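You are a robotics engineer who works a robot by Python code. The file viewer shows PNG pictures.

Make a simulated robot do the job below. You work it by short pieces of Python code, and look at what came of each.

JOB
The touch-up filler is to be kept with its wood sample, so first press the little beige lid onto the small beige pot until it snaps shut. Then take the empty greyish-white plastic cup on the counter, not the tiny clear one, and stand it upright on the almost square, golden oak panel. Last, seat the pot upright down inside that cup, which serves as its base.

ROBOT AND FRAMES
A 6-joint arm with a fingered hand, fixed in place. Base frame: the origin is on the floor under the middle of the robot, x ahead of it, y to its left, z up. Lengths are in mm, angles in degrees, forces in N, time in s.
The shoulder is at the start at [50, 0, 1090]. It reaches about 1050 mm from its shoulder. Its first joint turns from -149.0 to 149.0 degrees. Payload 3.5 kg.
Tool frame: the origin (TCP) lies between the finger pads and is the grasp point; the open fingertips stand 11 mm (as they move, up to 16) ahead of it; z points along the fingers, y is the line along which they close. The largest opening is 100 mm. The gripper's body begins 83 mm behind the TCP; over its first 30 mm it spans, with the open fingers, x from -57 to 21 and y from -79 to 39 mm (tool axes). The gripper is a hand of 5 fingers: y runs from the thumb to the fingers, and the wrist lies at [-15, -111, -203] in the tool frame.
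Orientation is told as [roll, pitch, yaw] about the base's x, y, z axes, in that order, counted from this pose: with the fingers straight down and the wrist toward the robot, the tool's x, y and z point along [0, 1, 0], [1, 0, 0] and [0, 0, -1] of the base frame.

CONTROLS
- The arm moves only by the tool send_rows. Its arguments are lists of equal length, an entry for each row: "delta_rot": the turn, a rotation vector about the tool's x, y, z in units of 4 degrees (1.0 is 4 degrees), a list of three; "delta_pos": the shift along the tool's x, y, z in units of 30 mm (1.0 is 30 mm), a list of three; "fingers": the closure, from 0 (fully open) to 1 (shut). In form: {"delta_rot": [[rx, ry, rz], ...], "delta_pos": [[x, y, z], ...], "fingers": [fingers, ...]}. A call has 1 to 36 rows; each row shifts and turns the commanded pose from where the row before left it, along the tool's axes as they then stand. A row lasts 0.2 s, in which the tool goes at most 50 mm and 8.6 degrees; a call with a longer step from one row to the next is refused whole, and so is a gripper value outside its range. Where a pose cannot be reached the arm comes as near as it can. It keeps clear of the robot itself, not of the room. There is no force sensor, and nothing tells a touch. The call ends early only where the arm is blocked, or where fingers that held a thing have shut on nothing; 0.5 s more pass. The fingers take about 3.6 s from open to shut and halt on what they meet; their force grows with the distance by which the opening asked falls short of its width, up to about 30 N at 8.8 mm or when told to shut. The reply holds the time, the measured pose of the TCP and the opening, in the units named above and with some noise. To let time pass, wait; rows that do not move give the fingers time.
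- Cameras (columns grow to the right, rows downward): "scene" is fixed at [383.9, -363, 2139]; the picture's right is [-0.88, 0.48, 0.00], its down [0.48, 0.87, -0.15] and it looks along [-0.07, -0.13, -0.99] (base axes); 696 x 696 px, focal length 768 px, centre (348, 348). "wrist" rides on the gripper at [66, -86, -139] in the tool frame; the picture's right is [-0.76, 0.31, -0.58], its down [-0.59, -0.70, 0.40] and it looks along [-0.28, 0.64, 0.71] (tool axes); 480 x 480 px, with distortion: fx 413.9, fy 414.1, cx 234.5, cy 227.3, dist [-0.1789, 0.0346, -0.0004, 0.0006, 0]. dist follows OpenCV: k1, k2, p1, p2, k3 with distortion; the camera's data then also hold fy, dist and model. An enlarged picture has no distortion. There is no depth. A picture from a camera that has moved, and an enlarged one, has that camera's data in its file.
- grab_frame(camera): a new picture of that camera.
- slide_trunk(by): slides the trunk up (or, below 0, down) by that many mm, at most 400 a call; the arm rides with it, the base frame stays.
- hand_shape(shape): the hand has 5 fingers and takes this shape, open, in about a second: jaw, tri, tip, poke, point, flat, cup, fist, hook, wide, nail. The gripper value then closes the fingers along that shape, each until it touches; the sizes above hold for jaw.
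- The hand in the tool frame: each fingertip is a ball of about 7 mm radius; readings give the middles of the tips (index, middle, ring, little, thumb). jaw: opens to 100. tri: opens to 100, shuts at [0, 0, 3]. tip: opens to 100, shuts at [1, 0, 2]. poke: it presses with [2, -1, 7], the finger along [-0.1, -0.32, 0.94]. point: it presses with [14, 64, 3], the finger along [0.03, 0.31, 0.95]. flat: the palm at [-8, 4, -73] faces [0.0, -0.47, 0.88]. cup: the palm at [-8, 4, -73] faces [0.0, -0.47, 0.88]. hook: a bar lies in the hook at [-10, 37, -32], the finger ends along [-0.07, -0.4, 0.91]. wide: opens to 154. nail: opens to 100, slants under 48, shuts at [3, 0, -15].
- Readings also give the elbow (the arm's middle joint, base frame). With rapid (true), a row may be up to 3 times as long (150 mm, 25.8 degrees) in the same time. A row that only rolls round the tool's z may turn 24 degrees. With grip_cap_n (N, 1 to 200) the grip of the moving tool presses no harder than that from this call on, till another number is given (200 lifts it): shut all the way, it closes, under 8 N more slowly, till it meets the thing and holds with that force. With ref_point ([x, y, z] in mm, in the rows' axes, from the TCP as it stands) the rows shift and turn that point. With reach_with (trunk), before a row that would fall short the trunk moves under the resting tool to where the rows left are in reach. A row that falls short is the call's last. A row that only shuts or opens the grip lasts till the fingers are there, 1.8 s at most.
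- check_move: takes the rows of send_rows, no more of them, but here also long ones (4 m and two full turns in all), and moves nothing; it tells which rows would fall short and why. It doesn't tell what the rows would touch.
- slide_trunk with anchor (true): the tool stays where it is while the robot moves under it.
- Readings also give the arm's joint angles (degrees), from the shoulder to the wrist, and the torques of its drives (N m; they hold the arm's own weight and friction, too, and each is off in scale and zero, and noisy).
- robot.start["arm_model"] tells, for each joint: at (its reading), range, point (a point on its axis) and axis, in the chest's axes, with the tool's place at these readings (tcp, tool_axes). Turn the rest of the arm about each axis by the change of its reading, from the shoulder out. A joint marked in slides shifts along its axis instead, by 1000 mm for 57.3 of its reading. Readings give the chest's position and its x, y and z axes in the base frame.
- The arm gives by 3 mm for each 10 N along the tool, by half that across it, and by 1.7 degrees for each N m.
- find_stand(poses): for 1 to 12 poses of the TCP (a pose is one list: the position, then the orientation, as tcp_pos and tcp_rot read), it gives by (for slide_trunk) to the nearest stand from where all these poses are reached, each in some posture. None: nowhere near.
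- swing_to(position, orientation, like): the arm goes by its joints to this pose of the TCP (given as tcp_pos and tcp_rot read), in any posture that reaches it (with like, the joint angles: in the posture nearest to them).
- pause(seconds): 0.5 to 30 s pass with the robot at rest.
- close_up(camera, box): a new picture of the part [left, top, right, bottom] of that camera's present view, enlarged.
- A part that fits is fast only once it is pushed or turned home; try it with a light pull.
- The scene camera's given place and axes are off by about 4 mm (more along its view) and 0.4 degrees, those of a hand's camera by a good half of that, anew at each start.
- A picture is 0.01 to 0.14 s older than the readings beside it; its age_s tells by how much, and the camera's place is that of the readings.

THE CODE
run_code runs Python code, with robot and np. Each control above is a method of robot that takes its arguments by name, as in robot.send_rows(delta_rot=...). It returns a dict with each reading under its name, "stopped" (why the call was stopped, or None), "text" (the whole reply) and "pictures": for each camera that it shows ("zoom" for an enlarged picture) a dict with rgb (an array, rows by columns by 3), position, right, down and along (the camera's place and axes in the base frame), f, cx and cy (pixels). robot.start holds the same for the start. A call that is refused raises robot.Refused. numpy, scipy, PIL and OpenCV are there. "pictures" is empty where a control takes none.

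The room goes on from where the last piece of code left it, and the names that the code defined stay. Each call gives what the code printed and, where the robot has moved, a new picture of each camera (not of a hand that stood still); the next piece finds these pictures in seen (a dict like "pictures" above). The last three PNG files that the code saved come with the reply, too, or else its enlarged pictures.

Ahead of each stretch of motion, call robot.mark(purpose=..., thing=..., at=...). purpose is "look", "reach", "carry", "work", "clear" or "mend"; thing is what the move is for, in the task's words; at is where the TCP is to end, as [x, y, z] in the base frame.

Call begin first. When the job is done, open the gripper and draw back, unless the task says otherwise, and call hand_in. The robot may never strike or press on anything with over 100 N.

Request:
begin()

```text
The code runs in /workdir/runs/start0.
t: 0.0
tcp_pos: [750.4, -20.2, 1086.2]
tcp_rot: [-0.1, 0.0, 0.1]
grip_width: 99.9
shape: jaw
fingertips: [[5.8, 54.4, 0.1], [-10.7, 56.9, 3.6], [-27.6, 56.9, 0.1], [-43.1, 53.4, -21.4], [0.9, -58.4, 3.1]]
joint angles: [3.5, 108.5, 0.0, 8.2, 2.2, -71.6, -3.5]
joint torques: [-0.24, 17.26, 0.46, 8.22, 0.04, 0.78, 0.04]
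elbow: [544.3, -30.4, 1255.4]
trunk travel left (down, up): [-585.0, 125.0]
chest position: [0.1, 0.2, 1089.7]
chest axes: [[1.0, 0.0, 0.0005], [0.0, 1.0, -0.0006], [-0.0005, 0.0006, 1.0]]
at 0 s; pictures: scene, wrist
```

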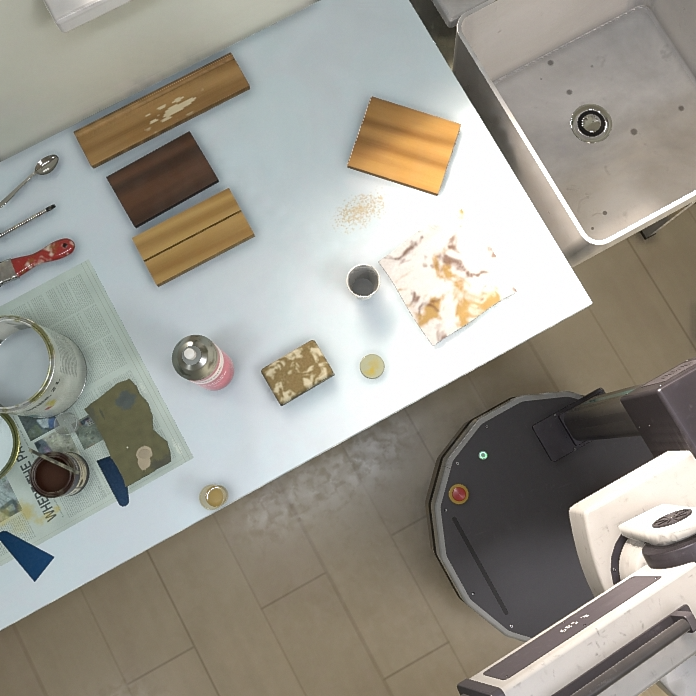

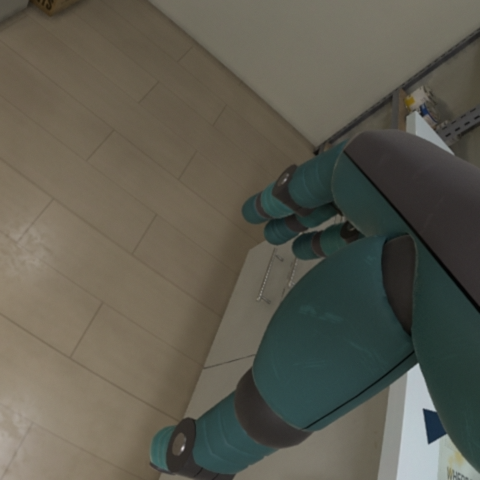

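```python
import json
s=robot.start
for k,v in s.items():
    if k!='pictures': print(k, v)
for k,p in s['pictures'].items():
    print(k,{a:b for a,b in p.items() if a!='rgb'})
from PIL import Image
def cu(cam,box,name):
    r=robot.close_up(camera=cam,box=box)
    p=r['pictures']['zoom']
    Image.fromarray(p['rgb']).save(name)
    print(name,p['rgb'].shape,{a:b for a,b in p.items() if a!='rgb'})
    return p
z_pot=cu('scene',[185,466,245,526],'z_pot.png')
z_lid=cu('scene',[342,336,402,396],'z_lid.png')
z_cup=cu('scene',[323,245,403,325],'z_cup.png')
```

```text
stopped None
text t: 0.0
tcp_pos: [750.4, -20.2, 1086.2]
tcp_rot: [-0.1, 0.0, 0.1]
grip_width: 99.9
shape: jaw
fingertips: [[5.8, 54.4, 0.1], [-10.7, 56.9, 3.6], [-27.6, 56.9, 0.1], [-43.1, 53.4, -21.4], [0.9, -58.4, 3.1]]
joint angles: [3.5, 108.5, 0.0, 8.2, 2.2, -71.6, -3.5]
joint torques: [-0.24, 17.26, 0.46, 8.22, 0.04, 0.78, 0.04]
elbow: [544.3, -30.4, 1255.4]
trunk travel left (down, up): [-585.0, 125.0]
chest position: [0.1, 0.2, 1089.7]
chest axes: [[1.0, 0.0, 0.0005], [0.0, 1.0, -0.0006], [-0.0005, 0.0006, 1.0]]
t 0.0
tcp_pos [750.4, -20.2, 1086.2]
tcp_rot [-0.1, 0.0, 0.1]
grip_width 99.9
shape jaw
fingertips [[5.8, 54.4, 0.1], [-10.7, 56.9, 3.6], [-27.6, 56.9, 0.1], [-43.1, 53.4, -21.4], [0.9, -58.4, 3.1]]
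joint angles [3.5, 108.5, 0.0, 8.2, 2.2, -71.6, -3.5]
joint torques [-0.24, 17.26, 0.46, 8.22, 0.04, 0.78, 0.04]
elbow [544.3, -30.4, 1255.4]
trunk travel left (down, up) [-585.0, 125.0]
chest position [0.1, 0.2, 1089.7]
chest axes [[1.0, 0.0, 0.0005], [0.0, 1.0, -0.0006], [-0.0005, 0.0006, 1.0]]
arm_model {'at': [3.47, 108.49, 0.0, 8.21, 2.2, -71.55, -3.47], 'range': [[-147.0, 147.0], [38.0, 138.0], [0.0, 0.0], [0.0, 19.0], [-164.0, 164.0], [-115.0, 115.0], [-172.0, 172.0]], 'point': [[50.5, -0.5, -129.7], [50.6, -0.6, 0.3], [391.4, -21.4, 114.3], [546.1, -30.8, 166.0], [546.1, -30.8, 166.0], [640.8, -36.5, 197.6], [679.9, -36.5, 145.7]], 'axis': [[-0.0005, 0.0006, -1.0], [-0.0605, -0.9982, -0.0005], [0.0, 0.0, 0.0], [0.9468, -0.0576, 0.3166], [0.9468, -0.0576, 0.3166], [-0.0484, -0.9981, -0.037], [0.6014, 0.0004, -0.7989]], 'slides': [False, False, False, True, False, False, False], 'tcp': [751.9, -21.4, -5.3], 'tool_axes': [[0.0001, 1.0, 0.0006], [1.0, -0.0001, -0.0005], [-0.0005, 0.0006, -1.0]]}
scene {'position': array([ 383.9, -363. , 2139. ]), 'right': array([-0.8767,  0.481 ,  0.    ]), 'down': array([ 0.4756,  0.8669, -0.1491]), 'along': array([-0.0717, -0.1307, -0.9888]), 'f': 768.1, 'cx': 348.0, 'cy': 348.0, 'age_s': 0.028}
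wrist {'position': array([ 665.3,   45.3, 1223.9]), 'right': array([ 0.3068, -0.7574,  0.5765]), 'down': array([-0.704 , -0.5882, -0.398 ]), 'along': array([ 0.6406, -0.2837, -0.7136]), 'f': 413.9, 'cx': 234.5, 'cy': 227.3, 'fy': 414.1, 'dist': array([-0.1789,  0.0346, -0.0004,  0.0006,  0.    ]), 'model': 'radial', 'age_s': 0.039}
z_pot.png (696, 696, 3) {'position': array([ 383.9, -363. , 2139. ]), 'right': array([-0.8767,  0.481 ,  0.    ]), 'down': array([ 0.4756,  0.8669, -0.1491]), 'along': array([-0.0717, -0.1307, -0.9888]), 'f': 8910.1, 'cx': 1890.8, 'cy': -1368.8, 'age_s': 0.028}
z_lid.png (696, 696, 3) {'position': array([ 383.9, -363. , 2139. ]), 'right': array([-0.8767,  0.481 ,  0.    ]), 'down': array([ 0.4756,  0.8669, -0.1491]), 'along': array([-0.0717, -0.1307, -0.9888]), 'f': 8910.1, 'cx': 69.6, 'cy': 139.2, 'age_s': 0.028}
z_cup.png (696, 696, 3) {'position': array([ 383.9, -363. , 2139. ]), 'right': array([-0.8767,  0.481 ,  0.    ]), 'down': array([ 0.4756,  0.8669, -0.1491]), 'along': array([-0.0717, -0.1307, -0.9888]), 'f': 6682.6, 'cx': 217.5, 'cy': 896.1, 'age_s': 0.028}
at 0 s; pictures: z_pot.png, z_lid.png, z_cup.png
```

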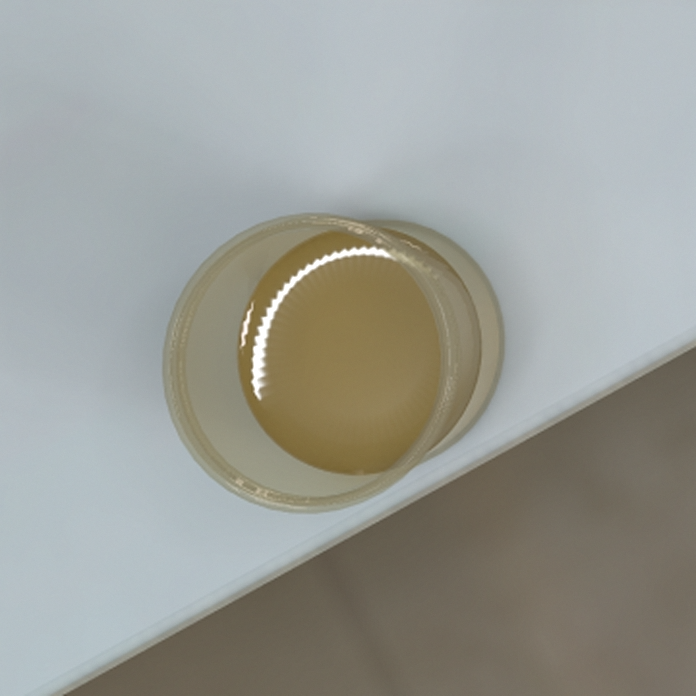

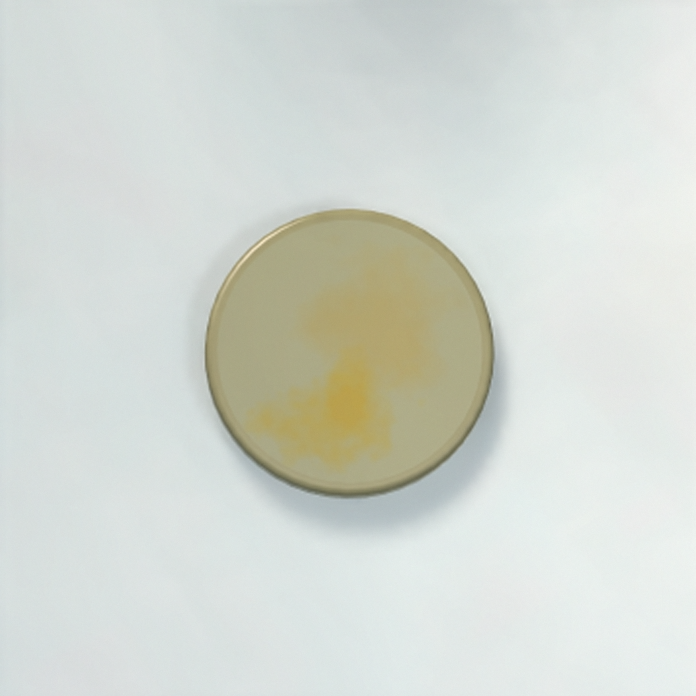

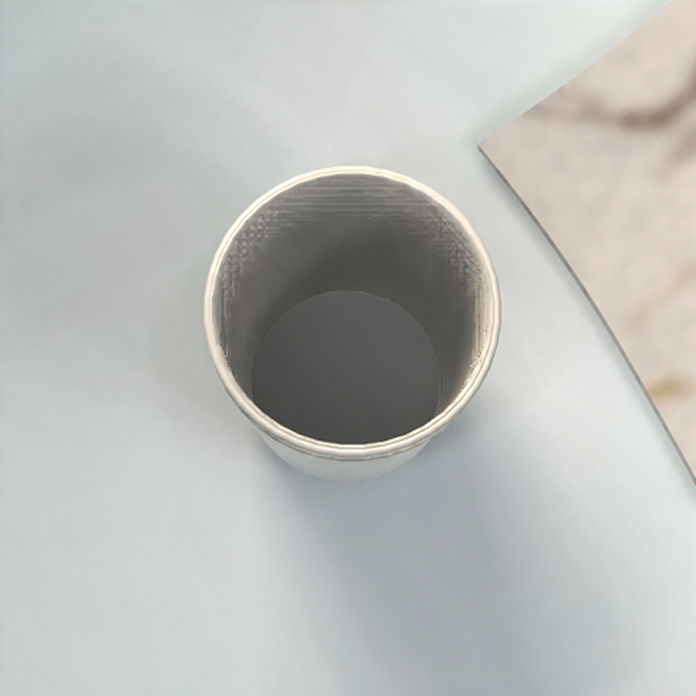

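```python
z_t=cu('scene',[0,480,116,596],'z_t.png')
z_w=cu('wrist',[370,370,480,480],'z_w.png')
z_a=cu('scene',[150,80,600,530],'z_a.png')
```

```text
z_t.png (696, 696, 3) {'position': array([ 383.9, -363. , 2139. ]), 'right': array([-0.8767,  0.481 ,  0.    ]), 'down': array([ 0.4756,  0.8669, -0.1491]), 'along': array([-0.0717, -0.1307, -0.9888]), 'f': 4608.7, 'cx': 2088.0, 'cy': -792.0, 'age_s': 0.028}
z_w.png (480, 480, 3) {'position': array([ 665.3,   45.3, 1223.9]), 'right': array([ 0.3068, -0.7574,  0.5765]), 'down': array([-0.704 , -0.5882, -0.398 ]), 'along': array([ 0.6406, -0.2837, -0.7136]), 'f': 1363.2, 'cx': -463.9, 'cy': -490.5, 'age_s': 0.039}
z_a.png (696, 696, 3) {'position': array([ 383.9, -363. , 2139. ]), 'right': array([-0.8767,  0.481 ,  0.    ]), 'down': array([ 0.4756,  0.8669, -0.1491]), 'along': array([-0.0717, -0.1307, -0.9888]), 'f': 1188.0, 'cx': 306.2, 'cy': 414.5, 'age_s': 0.028}
at 0 s; pictures: z_t.png, z_w.png, z_a.png
```

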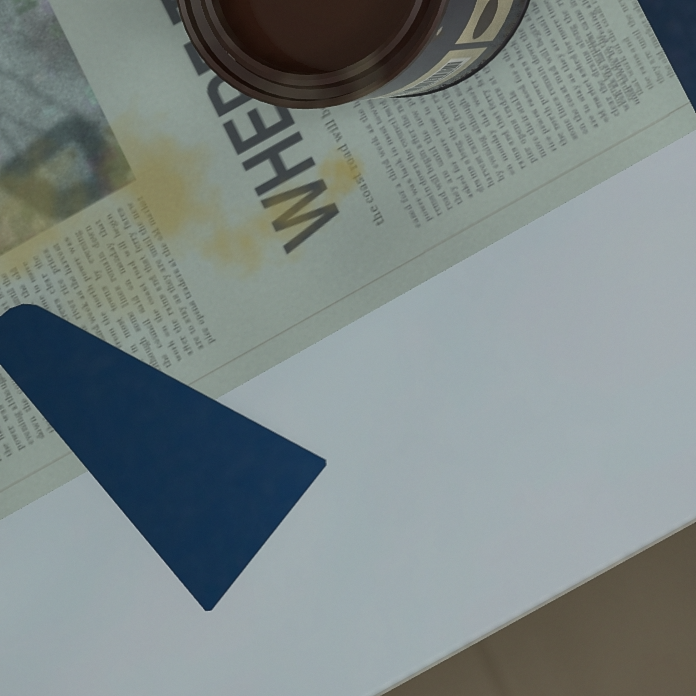

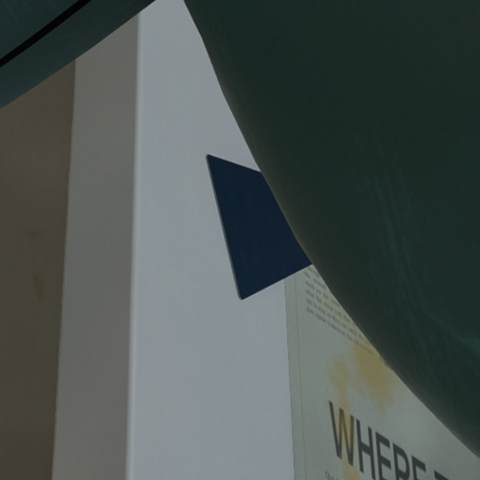

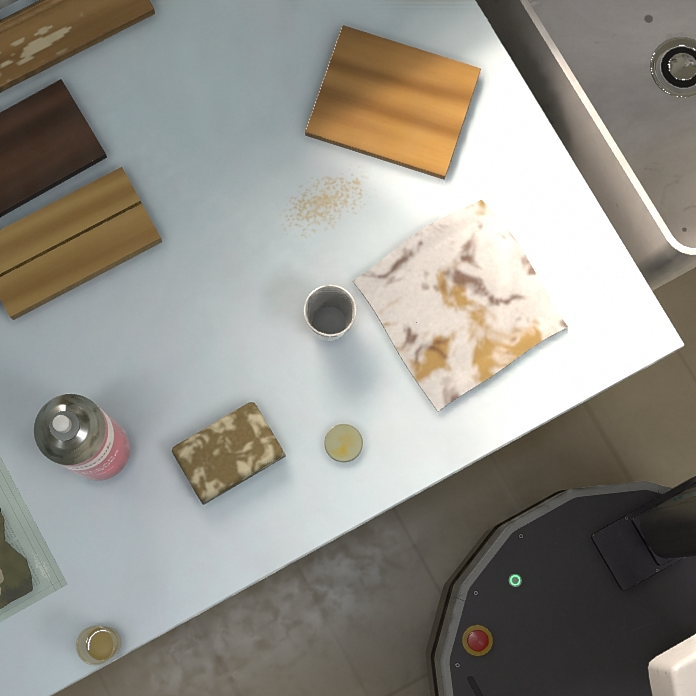

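```python
import cv2
def ray(p,u,v):
    if 'dist' in p and p.get('dist') is not None:
        K=np.array([[p['f'],0,p['cx']],[0,p.get('fy',p['f']),p['cy']],[0,0,1]])
        x,y=cv2.undistortPointsIter(np.array([[[u,v]]],float),K,np.array(p['dist']),None,None,(3,100,1e-9))[0,0]
    else:
        x=(u-p['cx'])/p['f'];y=(v-p['cy'])/p['f']
    d=np.array(p['along'])+x*np.array(p['right'])+y*np.array(p['down'])
    return np.array(p['position'],float),d/np.linalg.norm(d)
def onz(p,u,v,z):
    o,d=ray(p,u,v);return o+d*(z-o[2])/d[2]
def tri(rs):
    A=np.zeros((3,3));b=np.zeros(3)
    for o,d in rs:
        M=np.eye(3)-np.outer(d,d);A+=M;b+=M@o
    X=np.linalg.solve(A,b)
    return X,[round(float(np.linalg.norm(np.cross(X-o,d))),2) for o,d in rs]
def proj(p,X):
    X=np.atleast_2d(X)-np.array(p['position'])
    z=X@np.array(p['along']);x=X@np.array(p['right'])/z;y=X@np.array(p['down'])/z
    if 'dist' in p and p.get('dist') is not None:
        k1,k2,p1,p2,k3=p['dist'];r2=x*x+y*y;k=1+k1*r2+k2*r2**2+k3*r2**3
        x,y=x*k+2*p1*x*y+p2*(r2+2*x*x),y*k+p1*(r2+2*y*y)+2*p2*x*y
    return np.c_[p['cx']+p['f']*x,p['cy']+p.get('fy',p['f'])*y]
np.set_printoptions(precision=2,suppress=True)
for a,b in [((209,610),(208,155)),((326,462),(242,298)),((289,253),(329,402))]:
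    print(tri([ray(z_t,*a),ray(z_w,*b)]))
for z in (840,860,880,900):
    print(z,onz(z_t,380,693,z),onz(z_t,696,520,z),onz(z_w,137,100,z),onz(z_w,130,470,z), onz(s['pictures']['scene'],592,302,z))
```

```text
(array([ 900.02, -437.95,  904.24]), [2.08, 2.08])
(array([ 857.3 , -457.19,  904.28]), [2.01, 2.01])
(array([ 842.89, -510.14,  903.55]), [1.77, 1.77])
840 [ 893.12 -400.12  840.  ] [ 797.68 -399.77  840.  ] [ 951.39 -484.7   840.  ] [ 809.08 -486.01  840.  ] [-118.11 -402.53  840.  ]
860 [ 885.28 -399.55  860.  ] [ 791.31 -399.21  860.  ] [ 936.48 -457.09  860.  ] [ 801.59 -458.33  860.  ] [-110.38 -401.92  860.  ]
880 [ 877.44 -398.98  880.  ] [ 784.94 -398.64  880.  ] [ 921.58 -429.48  880.  ] [ 794.1  -430.65  880.  ] [-102.65 -401.31  880.  ]
900 [ 869.6  -398.41  900.  ] [ 778.57 -398.07  900.  ] [ 906.67 -401.87  900.  ] [ 786.61 -402.97  900.  ] [ -94.92 -400.7   900.  ]
at 0 s; pictures: none, as the robot has not moved
```

```python
ZC=902.
from scipy.optimize import least_squares
def fitc(p,pts,z):
    P=np.array([onz(p,u,v,z)[:2] for u,v in pts])
    A=np.c_[2*P,np.ones(len(P))];b=(P**2).sum(1)
    c=np.linalg.lstsq(A,b,rcond=None)[0];r=np.sqrt(c[2]+c[0]**2+c[1]**2)
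    return c[:2],round(2*r,2),round(float(np.std(np.linalg.norm(P-c[:2],axis=1))),2)
lidpts=[(205,352),(494,352),(350,208),(350,497),(248,250),(452,455)]
print('lid',fitc(z_lid,lidpts,ZC+5))
potrim=[(163,365),(312,212),(461,362),(312,514),(207,257),(207,471)]
potbase=[(505,340),(380,220),(470,252),(470,430),(495,290)]
print('pot base',fitc(z_pot,potbase,ZC))
for h in (25,30,35,40,45,50): print('pot rim',h,fitc(z_pot,potrim,ZC+h))
cuprim=[(204,313),(502,313),(353,166),(353,460)]
cupbot=[(251,385),(345,290),(441,385),(278,318),(413,318)]
print('cup bottom',fitc(z_cup,cupbot,ZC+2))
for h in (50,60,70,80,90): print('cup rim',h,fitc(z_cup,cuprim,ZC+h))
for c in [(343,26),(480,69),(444,175),(306,130)]: print(onz(z_a,*c,ZC+15))
print('can',onz(z_a,103,453,ZC),onz(z_a,62,424,ZC+170))
z_p=cu('scene',[340,85,470,215],'z_p.png')
z_b=cu('scene',[160,300,400,540],'z_b.png')
z_c=cu('scene',[0,300,240,540],'z_c.png')
```

```text
lid (array([ 274.8 , -480.76]), np.float64(40.4), 0.07)
pot base (array([ 588.13, -418.28]), np.float64(33.33), 0.09)
pot rim 25 (array([ 593.52, -419.6 ]), np.float64(39.74), 0.09)
pot rim 30 (array([ 592.65, -419.37]), np.float64(39.57), 0.09)
pot rim 35 (array([ 591.79, -419.13]), np.float64(39.41), 0.09)
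pot rim 40 (array([ 590.93, -418.9 ]), np.float64(39.25), 0.08)
pot rim 45 (array([ 590.06, -418.66]), np.float64(39.08), 0.08)
pot rim 50 (array([ 589.2 , -418.43]), np.float64(38.92), 0.08)
cup bottom (array([ 225.86, -600.61]), np.float64(35.92), 0.04)
cup rim 50 (array([ 224.53, -602.22]), np.float64(54.54), 0.15)
cup rim 60 (array([ 225.87, -600.21]), np.float64(54.09), 0.15)
cup rim 70 (array([ 227.22, -598.19]), np.float64(53.63), 0.15)
cup rim 80 (array([ 228.56, -596.18]), np.float64(53.17), 0.15)
cup rim 90 (array([ 229.9 , -594.16]), np.float64(52.71), 0.14)
[  53.21 -882.06  917.  ]
[ -53.33 -766.85  917.  ]
[  40.69 -681.23  917.  ]
[ 146.13 -796.86  917.  ]
can [ 500.51 -593.16  902.  ] [ 504.95 -602.96 1072.  ]
z_p.png (696, 696, 3) {'position': array([ 383.9, -363. , 2139. ]), 'right': array([-0.88,  0.48,  0.  ]), 'down': array([ 0.48,  0.87, -0.15]), 'along': array([-0.07, -0.13, -0.99]), 'f': 4112.4, 'cx': 42.8, 'cy': 1408.1, 'age_s': 0.028}
z_b.png (696, 696, 3) {'position': array([ 383.9, -363. , 2139. ]), 'right': array([-0.88,  0.48,  0.  ]), 'down': array([ 0.48,  0.87, -0.15]), 'along': array([-0.07, -0.13, -0.99]), 'f': 2227.5, 'cx': 545.2, 'cy': 139.2, 'age_s': 0.028}
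z_c.png (696, 696, 3) {'position': array([ 383.9, -363. , 2139. ]), 'right': array([-0.88,  0.48,  0.  ]), 'down': array([ 0.48,  0.87, -0.15]), 'along': array([-0.07, -0.13, -0.99]), 'f': 2227.5, 'cx': 1009.2, 'cy': 139.2, 'age_s': 0.028}
at 0 s; pictures: z_p.png, z_b.png, z_c.png
```

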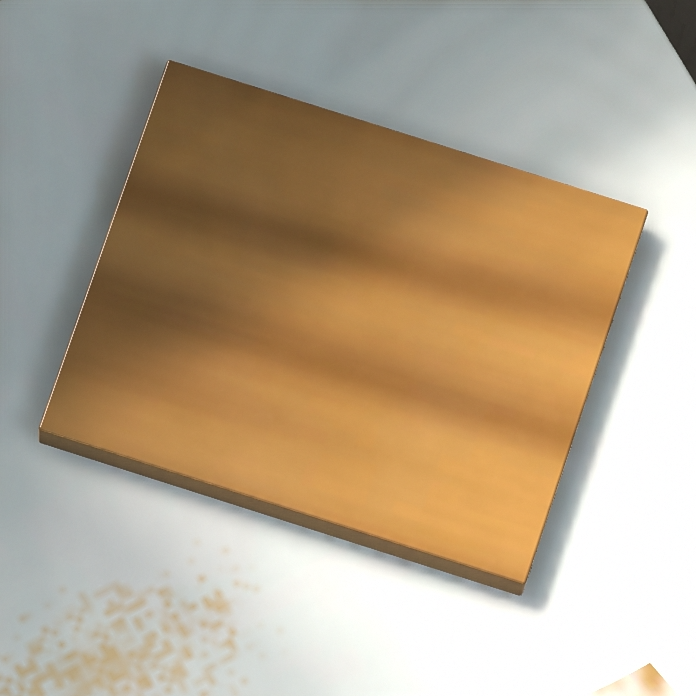

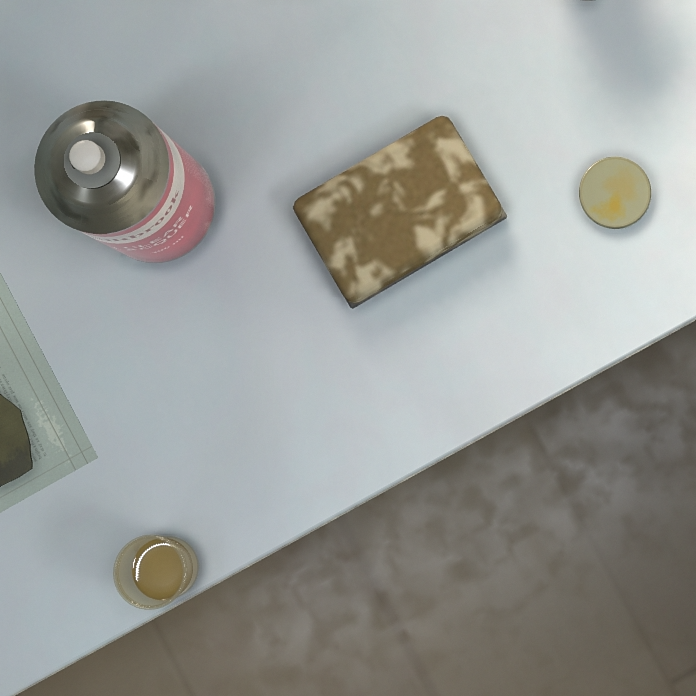

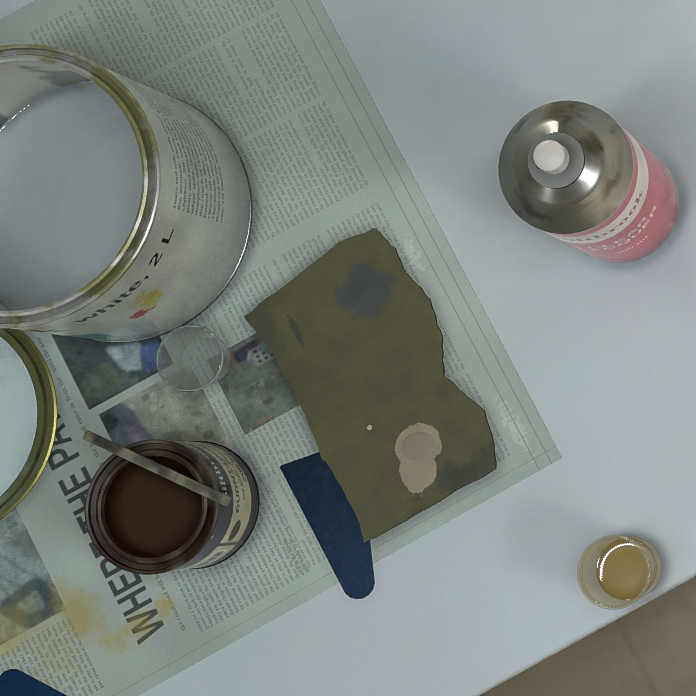

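```python
from scipy.spatial.transform import Rotation as Rot, Slerp
from scipy.interpolate import CubicSpline, PchipInterpolator
R0=np.array([[0,1,0],[1,0,0],[0,0,-1.]]).T
def RR(rpy): return Rot.from_euler('xyz',rpy,degrees=True).as_matrix()@R0
def rpy_of(R): return Rot.from_matrix(R@R0.T).as_euler('xyz',degrees=True)
w0=s['pictures']['wrist'];sc0=s['pictures']['scene']
Rs=RR(s['tcp_rot']);Ps=np.array(s['tcp_pos'])
camT=Rs.T@(w0['position']-Ps);camR=Rs.T@np.c_[w0['right'],w0['down'],w0['along']]
print(camT,camR.T.round(4).tolist())
def wcam(P,rpy):
    R=RR(rpy);p=dict(w0);p['position']=np.array(P)+R@camT;M=R@camR
    p['right'],p['down'],p['along']=M.T;return p
A=np.array([750,-20,1086.]);B=np.array([275,-481,1000.])
for t in (0.5,0.6,0.7,0.8,0.9,1.0):
    P=A+(B-A)*t;p=wcam(P,[0,0,0])
    print(t,P,'pot',proj(p,[[588,-418,955],[588,-418,902]]).round().tolist(),'lid',proj(p,[275,-481,905]).round(),'cup',proj(p,[226,-600,960]).round())
for z in (980,960,940,920): 
    p=wcam([275,-481,z],[0,0,0]);print(z,proj(p,[275,-481,905]).round(),proj(p,[[588,-418,955],[588,-418,902]]).round().tolist())
for c in [(293,205),(446,115),(507,212),(352,303)]: print('block',onz(z_b,*c,ZC+25))
print(robot.find_stand(poses=[[275,-481,912,0,0,0],[588,-418,960,0,0,0],[226,-600,950,0,0,-40],[46,-782,970,0,0,-40]])['text'])
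z_l2=cu('scene',[354,348,390,384],'z_l2.png')
```

```text
[  65.41  -84.99 -137.81] [[-0.7589, 0.3055, -0.5752], [-0.5863, -0.705, 0.399], [-0.2836, 0.6401, 0.7141]]
0.5 [ 512.5 -250.5 1043. ] pot [[351.0, 365.0], [306.0, 374.0]] lid [[ 275. 1024.]] cup [[1431. 4701.]]
0.6 [ 465.  -296.6 1034.4] pot [[331.0, 287.0], [288.0, 304.0]] lid [[241. 763.]] cup [[ 679. 1863.]]
0.7 [ 417.5 -342.7 1025.8] pot [[310.0, 210.0], [271.0, 234.0]] lid [[216. 650.]] cup [[445. 987.]]
0.8 [ 370.  -388.8 1017.2] pot [[290.0, 139.0], [254.0, 169.0]] lid [[189. 559.]] cup [[376. 725.]]
0.9 [ 322.5 -434.9 1008.6] pot [[271.0, 74.0], [238.0, 108.0]] lid [[162. 457.]] cup [[348. 612.]]
1.0 [ 275. -481. 1000.] pot [[253.0, 17.0], [223.0, 52.0]] lid [[136. 348.]] cup [[324. 510.]]
980 [[150. 341.]] [[266.0, 2.0], [234.0, 39.0]]
960 [[166. 334.]] [[279.0, -13.0], [245.0, 26.0]]
940 [[185. 326.]] [[293.0, -29.0], [258.0, 12.0]]
920 [[207. 316.]] [[308.0, -46.0], [270.0, -3.0]]
block [ 434.68 -557.7   927.  ]
block [ 337.46 -561.33  927.  ]
block [ 333.74 -497.92  927.  ]
block [ 431.56 -494.74  927.  ]
by: 0.0
z_l2.png (696, 696, 3) {'position': array([ 383.9, -363. , 2139. ]), 'right': array([-0.88,  0.48,  0.  ]), 'down': array([ 0.48,  0.87, -0.15]), 'along': array([-0.07, -0.13, -0.99]), 'f': 12289.9, 'cx': -36.0, 'cy': 60.0, 'age_s': 0.028}
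at 0 s; pictures: scene, wrist, z_l2.png
```

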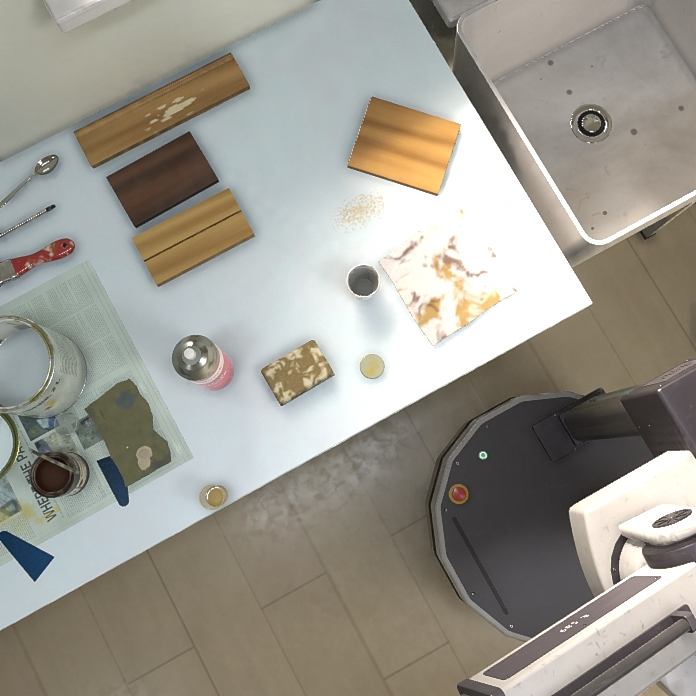

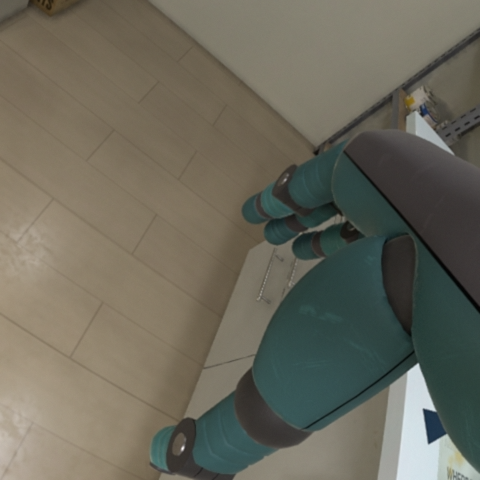

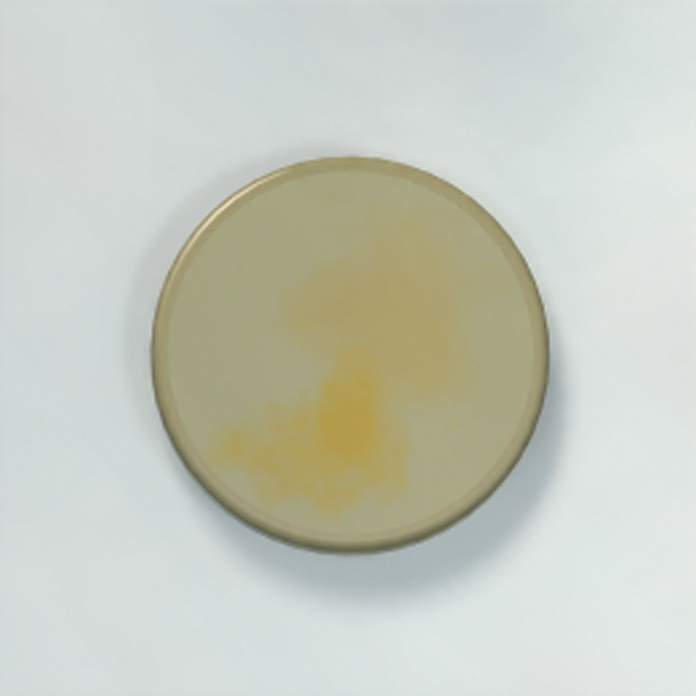

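```python
class St: pass
st=St();st.P=np.array([750.,-20.,1086.]);st.R=RR([0,0,0]);st.f=0.0
LOG=[]
def plan(wps,rpy=None,f=None,v=42.,w=7.5,n=None,fspan=(0,1),rspan=(0,1),ease=True):
    """smooth path from the commanded pose through wps; returns list of (P,R,f)"""
    pts=np.vstack([st.P]+[np.array(p,float) for p in wps])
    d=np.r_[0,np.cumsum(np.maximum(np.linalg.norm(np.diff(pts,axis=0),axis=1),1e-6))]
    sp=PchipInterpolator(d,pts) if len(pts)>2 else (lambda u: pts[0]+np.outer(np.atleast_1d(u)/d[-1],pts[1]-pts[0]))
    U=np.linspace(0,d[-1],600);Q=sp(U);L=np.r_[0,np.cumsum(np.linalg.norm(np.diff(Q,axis=0),axis=1))]+np.linspace(0,1e-9,600)
    R1=st.R if rpy is None else (RR(rpy) if np.ndim(rpy)==1 else rpy)
    rv=Rot.from_matrix(st.R.T@R1).as_rotvec();ang=np.degrees(np.linalg.norm(rv))
    f1=st.f if f is None else f
    N=n or 1
    while True:
        wt=np.ones(N)
        if ease and N>=3:
            k=2 if N>=6 else 1
            for i in range(k): wt[i]=wt[-1-i]=(i+1)/(k+1)
        S=np.cumsum(wt)/wt.sum()
        SR=np.clip((S-rspan[0])/(rspan[1]-rspan[0]),0,1)
        if n or (wt.max()/wt.sum()*L[-1]<=v and np.diff(np.r_[0,SR]).max()*ang<=w): break
        N+=1
    out=[]
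    for a,ar in zip(S,SR):
        P=np.array([np.interp(a*L[-1],L,Q[:,j]) for j in range(3)])
        af=np.clip((a-fspan[0])/(fspan[1]-fspan[0]),0,1)
        out.append((P,st.R@Rot.from_rotvec(rv*ar).as_matrix(),float(st.f+(f1-st.f)*af)))
    return out
def rows_of(path):
    P,R=st.P,st.R;dr=[];dp=[];ff=[]
    for P1,R1,f in path:
        dp.append((R.T@(P1-P)/30).round(5).tolist());dr.append((Rot.from_matrix(R.T@R1).as_rotvec(degrees=True)/4).round(5).tolist());ff.append(round(min(1,max(0,f)),4));P,R=P1,R1
    return dict(delta_rot=dr,delta_pos=dp,fingers=ff)
def show(r):
    for k in ('t','stopped','tcp_pos','tcp_rot','grip_width','fingertips','joint angles','joint torques','chest position'): print(' ',k,r.get(k))
def go(path,**kw):
    r=robot.send_rows(**rows_of(path),**kw)
    st.P,st.R,st.f=path[-1];LOG.append(r)
    print('cmd',st.P,rpy_of(st.R),st.f,'rows',len(path));show(r)
    if r['stopped']: print(r['text'])
    return r
def chk(path): print(len(path),robot.check_move(**rows_of(path))['text'])
p1=plan([[545,-320,1065],[278,-478,985]],rpy=[0,0,0],v=46)
for P,_,_ in p1: print(P, np.linalg.norm(P+R0@[-15,-111,-203]-[50,0,1090]).round())
chk(p1)
```

```text
[ 743.96  -34.09 1085.96] 618.0
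[ 731.22  -61.98 1085.62] 609.0
[ 710.48 -103.01 1084.51] 596.0
[ 687.78 -142.97 1082.71] 584.0
[ 663.11 -181.71 1080.26] 573.0
[ 636.46 -219.06 1077.2 ] 563.0
[ 607.79 -254.83 1073.59] 554.0
[ 577.07 -288.8  1069.46] 547.0
[ 544.24 -320.69 1064.89] 540.0
[ 509.55 -350.18 1058.56] 533.0
[ 473.44 -377.25 1049.71] 527.0
[ 436.18 -401.95 1038.93] 522.0
[ 397.92 -424.34 1026.7 ] 518.0
[ 358.76 -444.48 1013.43] 516.0
[ 318.77 -462.37  999.43] 515.0
[ 291.68 -473.04  989.84] 516.0
[ 278. -478.  985.] 516.0
17 would fall short: row 15, 16, 17 (row 15: the arm would meet the robot's body; short by 18.0 mm and 0.0 degrees; the last pose is in reach with the trunk moved by 50.0 mm; with reach_with the robot looks for a place from which the rows are in reach)
fingertips at the last pose, as now bent (base frame): [[334.0, -473.0, 984.0], [336.0, -490.0, 980.0], [336.0, -507.0, 984.0], [332.0, -522.0, 1005.0], [221.0, -479.0, 981.0]]
at 0 s; pictures: scene, wrist
```

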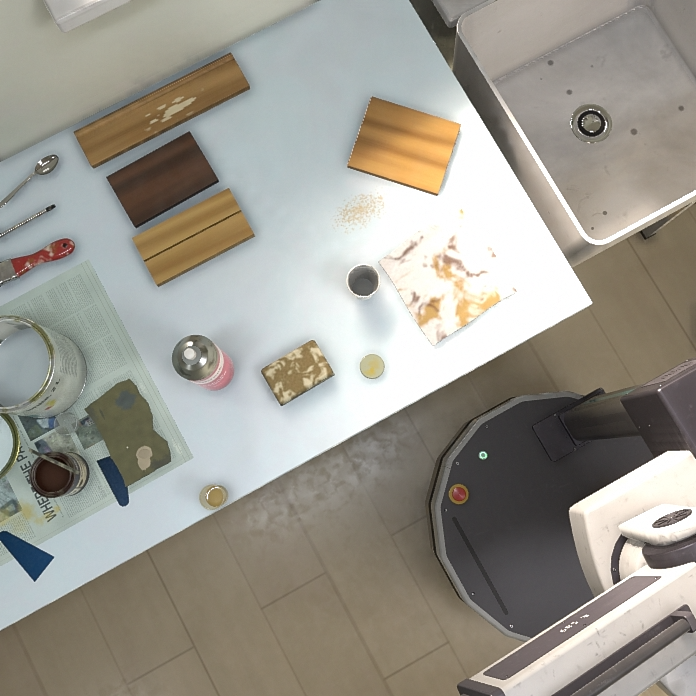

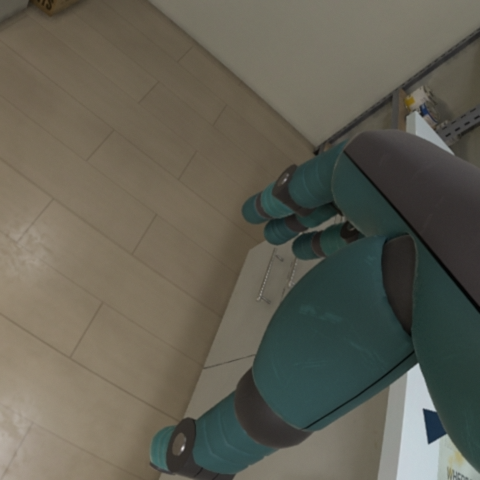

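```python
def chkp(poses):
    path=[(np.array(p[:3],float),RR([0,0,p[3]]),0.) for p in poses]
    return robot.check_move(**rows_of(path))['text'].split('\n')[0]
for yaw in (0,15,30,-20):
    for z in (985,960,910):
        print(yaw,z,chkp([[545,-320,1050,0],[400,-430,z+20,yaw],[275,-481,z,yaw]]))
for yaw in (0,-20,-40,-60):
    poses=[[275,-481,985,0,0,0],[275,-481,905,0,0,0],[588,-418,950,0,0,0],[226,-600,940,0,0,yaw],[226,-600,1020,0,0,yaw],[46,-782,960,0,0,yaw],[46,-782,1060,0,0,yaw],[400,-450,1040,0,0,yaw/2]]
    print(yaw,robot.find_stand(poses=poses)['text'])
```

```text
0 985 would fall short: row 3 (row 3: the arm would meet the robot's body; short by 57.0 mm and 0.0 degrees; the last pose is in reach with the trunk moved by 50.0 mm; with reach_with the robot looks for a place from which the rows are in reach)
0 960 would fall short: row 3 (row 3: the arm would meet the robot's body; short by 36.0 mm and 0.0 degrees; the last pose is in reach with the trunk moved by 50.0 mm; with reach_with the robot looks for a place from which the rows are in reach)
0 910 every row is in reach
15 985 would fall short: row 2, 3 (row 2: the arm would meet the robot's body; short by 41.0 mm and 3.0 degrees; the last pose is in reach with the trunk moved by 100.0 mm; with reach_with the robot looks for a place from which the rows are in reach)
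15 960 would fall short: row 2, 3 (row 2: the arm would meet the robot's body; short by 37.0 mm and 3.0 degrees; the last pose is in reach with the trunk moved by 100.0 mm; with reach_with the robot looks for a place from which the rows are in reach)
15 910 would fall short: row 3 (row 3: the arm would meet the robot's body; short by 100.0 mm and 0.0 degrees; the last pose is in reach with the trunk moved by 50.0 mm; with reach_with the robot looks for a place from which the rows are in reach)
30 985 would fall short: row 2, 3 (row 2: the arm would meet the robot's body; short by 88.0 mm and 15.0 degrees; the last pose is in reach with the trunk moved by 100.0 mm; with reach_with the robot looks for a place from which the rows are in reach)
30 960 would fall short: row 2, 3 (row 2: the arm would meet the robot's body; short by 90.0 mm and 14.0 degrees; the last pose is in reach with the trunk moved by 100.0 mm; with reach_with the robot looks for a place from which the rows are in reach)
30 910 would fall short: row 2, 3 (row 2: the arm would meet the robot's body; short by 90.0 mm and 12.0 degrees; the last pose is in reach with the trunk moved by 50.0 mm; with reach_with the robot looks for a place from which the rows are in reach)
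-20 985 would fall short: row 3 (row 3: joint 3 at its end (1 is at the shoulder); short by 80.0 mm and 0.0 degrees; another posture of the arm reaches the last pose; with reach_with the robot looks for a place from which the rows are in reach)
-20 960 would fall short: row 3 (row 3: joint 3 at its end (1 is at the shoulder); short by 125.0 mm and 0.0 degrees; the last pose is in reach with the trunk moved by -50.0 mm; with reach_with the robot looks for a place from which the rows are in reach)
-20 910 would fall short: row 2, 3 (row 2: joint 3 at its end (1 is at the shoulder); short by 43.0 mm and 4.0 degrees; the last pose is in reach with the trunk moved by -100.0 mm; with reach_with the robot looks for a place from which the rows are in reach)
0 by: None
-20 by: None
-40 by: 100.0
-60 by: None
at 0 s; pictures: scene, wrist
```

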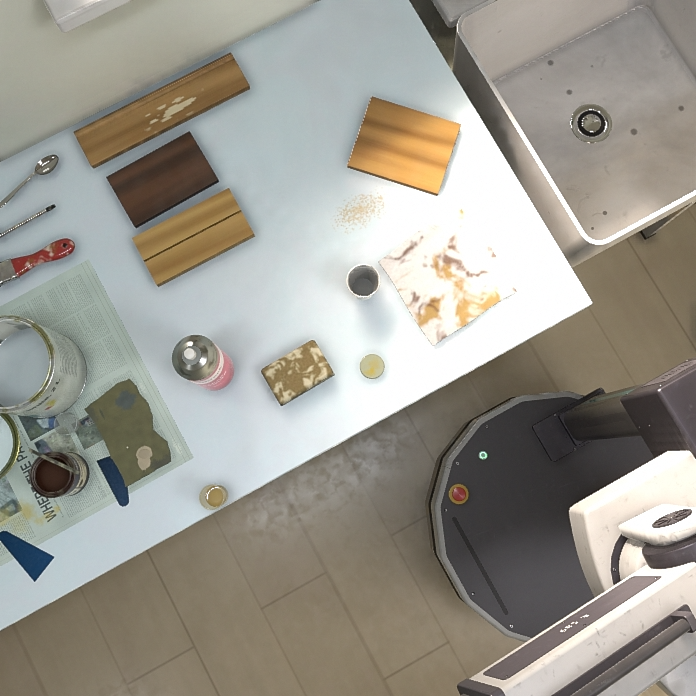

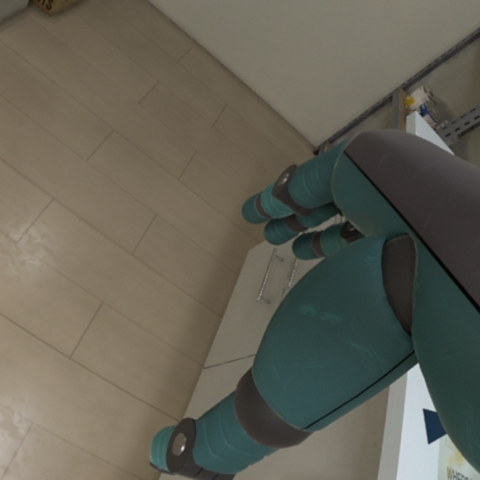

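```python
def chkt(poses,by): return chkp([[p[0],p[1],p[2]-by,p[3]] for p in poses])
for by in (100,120):
  for yaw in (-30,-45,-60,-75):
    route=[[545,-320,1120,0],[400,-425,1050,0],[275,-481,985,0],[275,-481,890,0],[290,-478,960,0],[588,-418,990,0],[588,-418,940,0],[588,-418,1020,0],[380,-470,1030,yaw/3],[226,-600,1010,yaw*.7],[226,-600,940,yaw*.7],[220,-605,990,yaw*.7],[46,-782,990,yaw],[46,-782,950,yaw],[46,-782,1060,yaw],[226,-600,1060,yaw*.6],[380,-470,1040,yaw/3],[588,-418,1000,0]]
    print(by,yaw,chkt(route,by))
```

```text
100 -30 every row is in reach
100 -45 every row is in reach
100 -60 every row is in reach
100 -75 every row is in reach
120 -30 every row is in reach
120 -45 every row is in reach
120 -60 every row is in reach
120 -75 every row is in reach
at 0 s; pictures: scene, wrist
```

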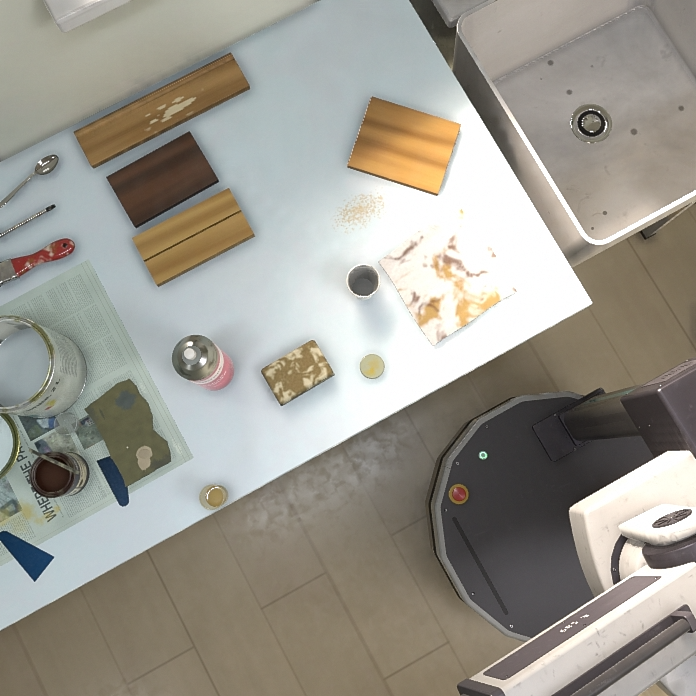

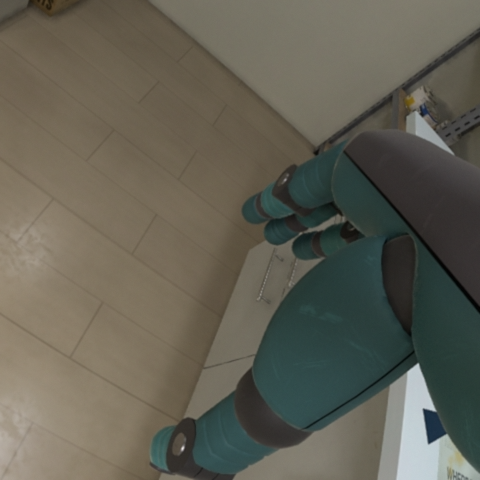

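```python
robot.mark(purpose='reach',thing='little beige lid',at=[278,-478,985])
r=robot.slide_trunk(by=100,anchor=True);show(r)
print(r['text'])
if np.linalg.norm(np.array(r['tcp_pos'])-st.P)>1.5: st.P=np.array(r['tcp_pos'])
p1=plan([[545,-320,1065],[278,-478,985]],rpy=[0,0,0],v=46)
c=robot.check_move(**rows_of(p1))['text'];print(c)
if c.startswith('every row'):
    r=go(p1)
    print(r['text']);print(r['pictures'].keys())
```

```text
t 2.1
  stopped None
  tcp_pos [750.5, -20.2, 1085.7]
  tcp_rot [-0.2, -0.1, 0.1]
  grip_width 99.9
  fingertips [[5.8, 54.4, 0.1], [-10.7, 56.9, 3.6], [-27.6, 56.9, 0.1], [-43.1, 53.4, -21.4], [0.9, -58.4, 3.1]]
  joint angles [3.5, 99.3, 0.0, 6.8, 2.3, -62.3, -3.9]
  joint torques [-0.16, 17.63, 0.18, 4.09, 0.0, 0.72, 0.03]
  chest position [-0.6, 0.4, 1190.5]
t: 2.1
tcp_pos: [750.5, -20.2, 1085.7]
tcp_rot: [-0.2, -0.1, 0.1]
grip_width: 99.9
shape: jaw
fingertips: [[5.8, 54.4, 0.1], [-10.7, 56.9, 3.6], [-27.6, 56.9, 0.1], [-43.1, 53.4, -21.4], [0.9, -58.4, 3.1]]
joint angles: [3.5, 99.3, 0.0, 6.8, 2.3, -62.3, -3.9]
joint torques: [-0.16, 17.63, 0.18, 4.09, 0.0, 0.72, 0.03]
elbow: [542.6, -29.5, 1270.7]
trunk travel left (down, up): [-685.0, 25.0]
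chest position: [-0.6, 0.4, 1190.5]
chest axes: [[1.0, 0.0, 0.0005], [0.0, 1.0, -0.0006], [-0.0005, 0.0006, 1.0]]
every row is in reach
fingertips at the last pose, as now bent (base frame): [[334.0, -473.0, 984.0], [336.0, -490.0, 980.0], [336.0, -507.0, 984.0], [332.0, -522.0, 1005.0], [221.0, -479.0, 981.0]]
cmd [ 278. -478.  985.] [0. 0. 0.] 0.0 rows 17
  t 6.7
  stopped None
  tcp_pos [278.5, -480.0, 984.1]
  tcp_rot [-0.1, -0.1, 0.1]
  grip_width 99.9
  fingertips [[5.8, 54.4, 0.1], [-10.7, 56.9, 3.6], [-27.6, 56.9, 0.1], [-43.1, 53.4, -21.4], [0.9, -58.4, 3.1]]
  joint angles [76.5, 89.6, 0.0, 1.6, 36.2, -81.6, -79.3]
  joint torques [-0.97, 14.09, 0.24, -0.62, 0.69, 0.16, 0.06]
  chest position [-0.8, -0.2, 1190.6]
t: 6.7
tcp_pos: [278.5, -480.0, 984.1]
tcp_rot: [-0.1, -0.1, 0.1]
grip_width: 99.9
shape: jaw
fingertips: [[5.8, 54.4, 0.1], [-10.7, 56.9, 3.6], [-27.6, 56.9, 0.1], [-43.1, 53.4, -21.4], [0.9, -58.4, 3.1]]
joint angles: [76.5, 89.6, 0.0, 1.6, 36.2, -81.6, -79.3]
joint torques: [-0.97, 14.09, 0.24, -0.62, 0.69, 0.16, 0.06]
elbow: [144.3, -398.4, 1188.2]
joints allow a turn about the tool's z of: [10.0, -60.0]
trunk travel left (down, up): [-685.0, 25.0]
chest position: [-0.8, -0.2, 1190.6]
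chest axes: [[1.0, 0.0, 0.0015], [0.0, 1.0, 0.0004], [-0.0015, -0.0004, 1.0]]
dict_keys([])
at 7 s; pictures: scene, wrist
```

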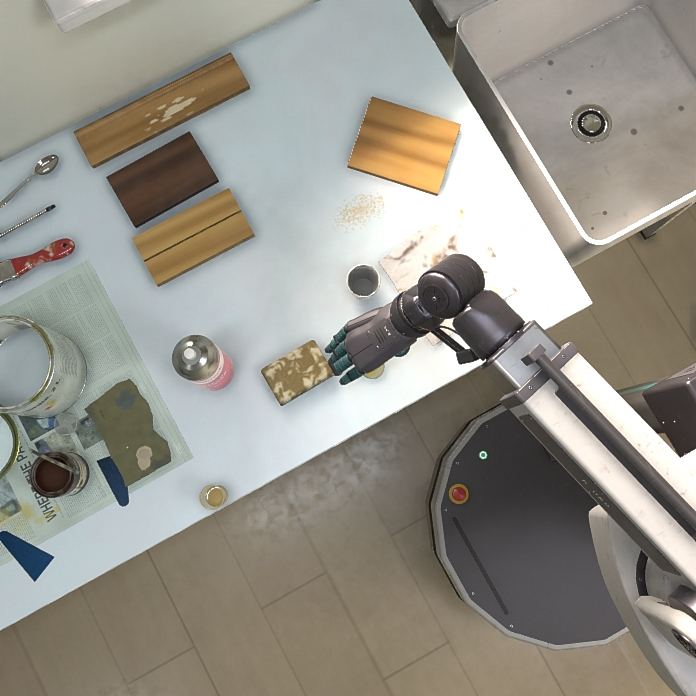

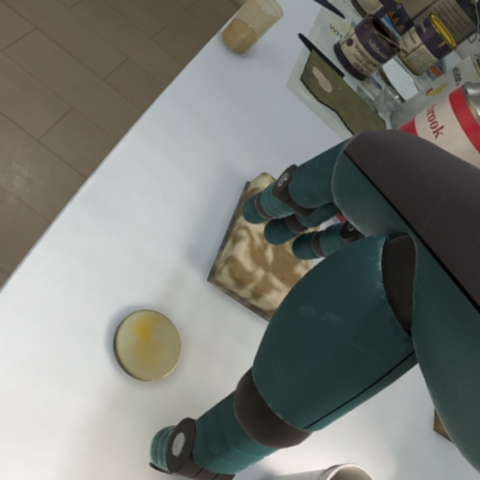

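```python
def cu(cam,box,name=None):
    r=robot.close_up(camera=cam,box=box)
    p=r['pictures']['zoom']
    if name: Image.fromarray(p['rgb']).resize((960,960) if cam=='wrist' else (696,696),Image.BICUBIC).save(name)
    return p
w1=seen['wrist']
print({a:b for a,b in w1.items() if a!='rgb'})
w1_lid=cu('wrist',[97,295,197,395],'a.png')
w1_pot=cu('wrist',[210,0,290,80],'b.png')
w1_blk=cu('wrist',[180,160,340,320],'c.png')
for p in (w1_lid,w1_pot): print({a:b for a,b in p.items() if a!='rgb'})
r=robot.grab_frame(camera='wrist');print(r['text'])
```

```text
{'position': array([ 191.1, -414.9, 1123. ]), 'right': array([ 0.31, -0.76,  0.58]), 'down': array([-0.7 , -0.59, -0.4 ]), 'along': array([ 0.64, -0.28, -0.71]), 'f': 413.9, 'cx': 234.5, 'cy': 227.3, 'fy': 414.1, 'dist': array([-0.18,  0.03, -0.  ,  0.  ,  0.  ]), 'model': 'radial', 'age_s': 0.026}
{'position': array([ 191.1, -414.9, 1123. ]), 'right': array([ 0.31, -0.76,  0.58]), 'down': array([-0.7 , -0.59, -0.4 ]), 'along': array([ 0.64, -0.28, -0.71]), 'f': 1825.9, 'cx': 643.3, 'cy': -300.7, 'age_s': 0.026}
{'position': array([ 191.1, -414.9, 1123. ]), 'right': array([ 0.31, -0.76,  0.58]), 'down': array([-0.7 , -0.59, -0.4 ]), 'along': array([ 0.64, -0.28, -0.71]), 'f': 2187.1, 'cx': 153.0, 'cy': 1276.1, 'age_s': 0.026}
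taken
at 7 s; pictures: a.png, b.png, c.png
```

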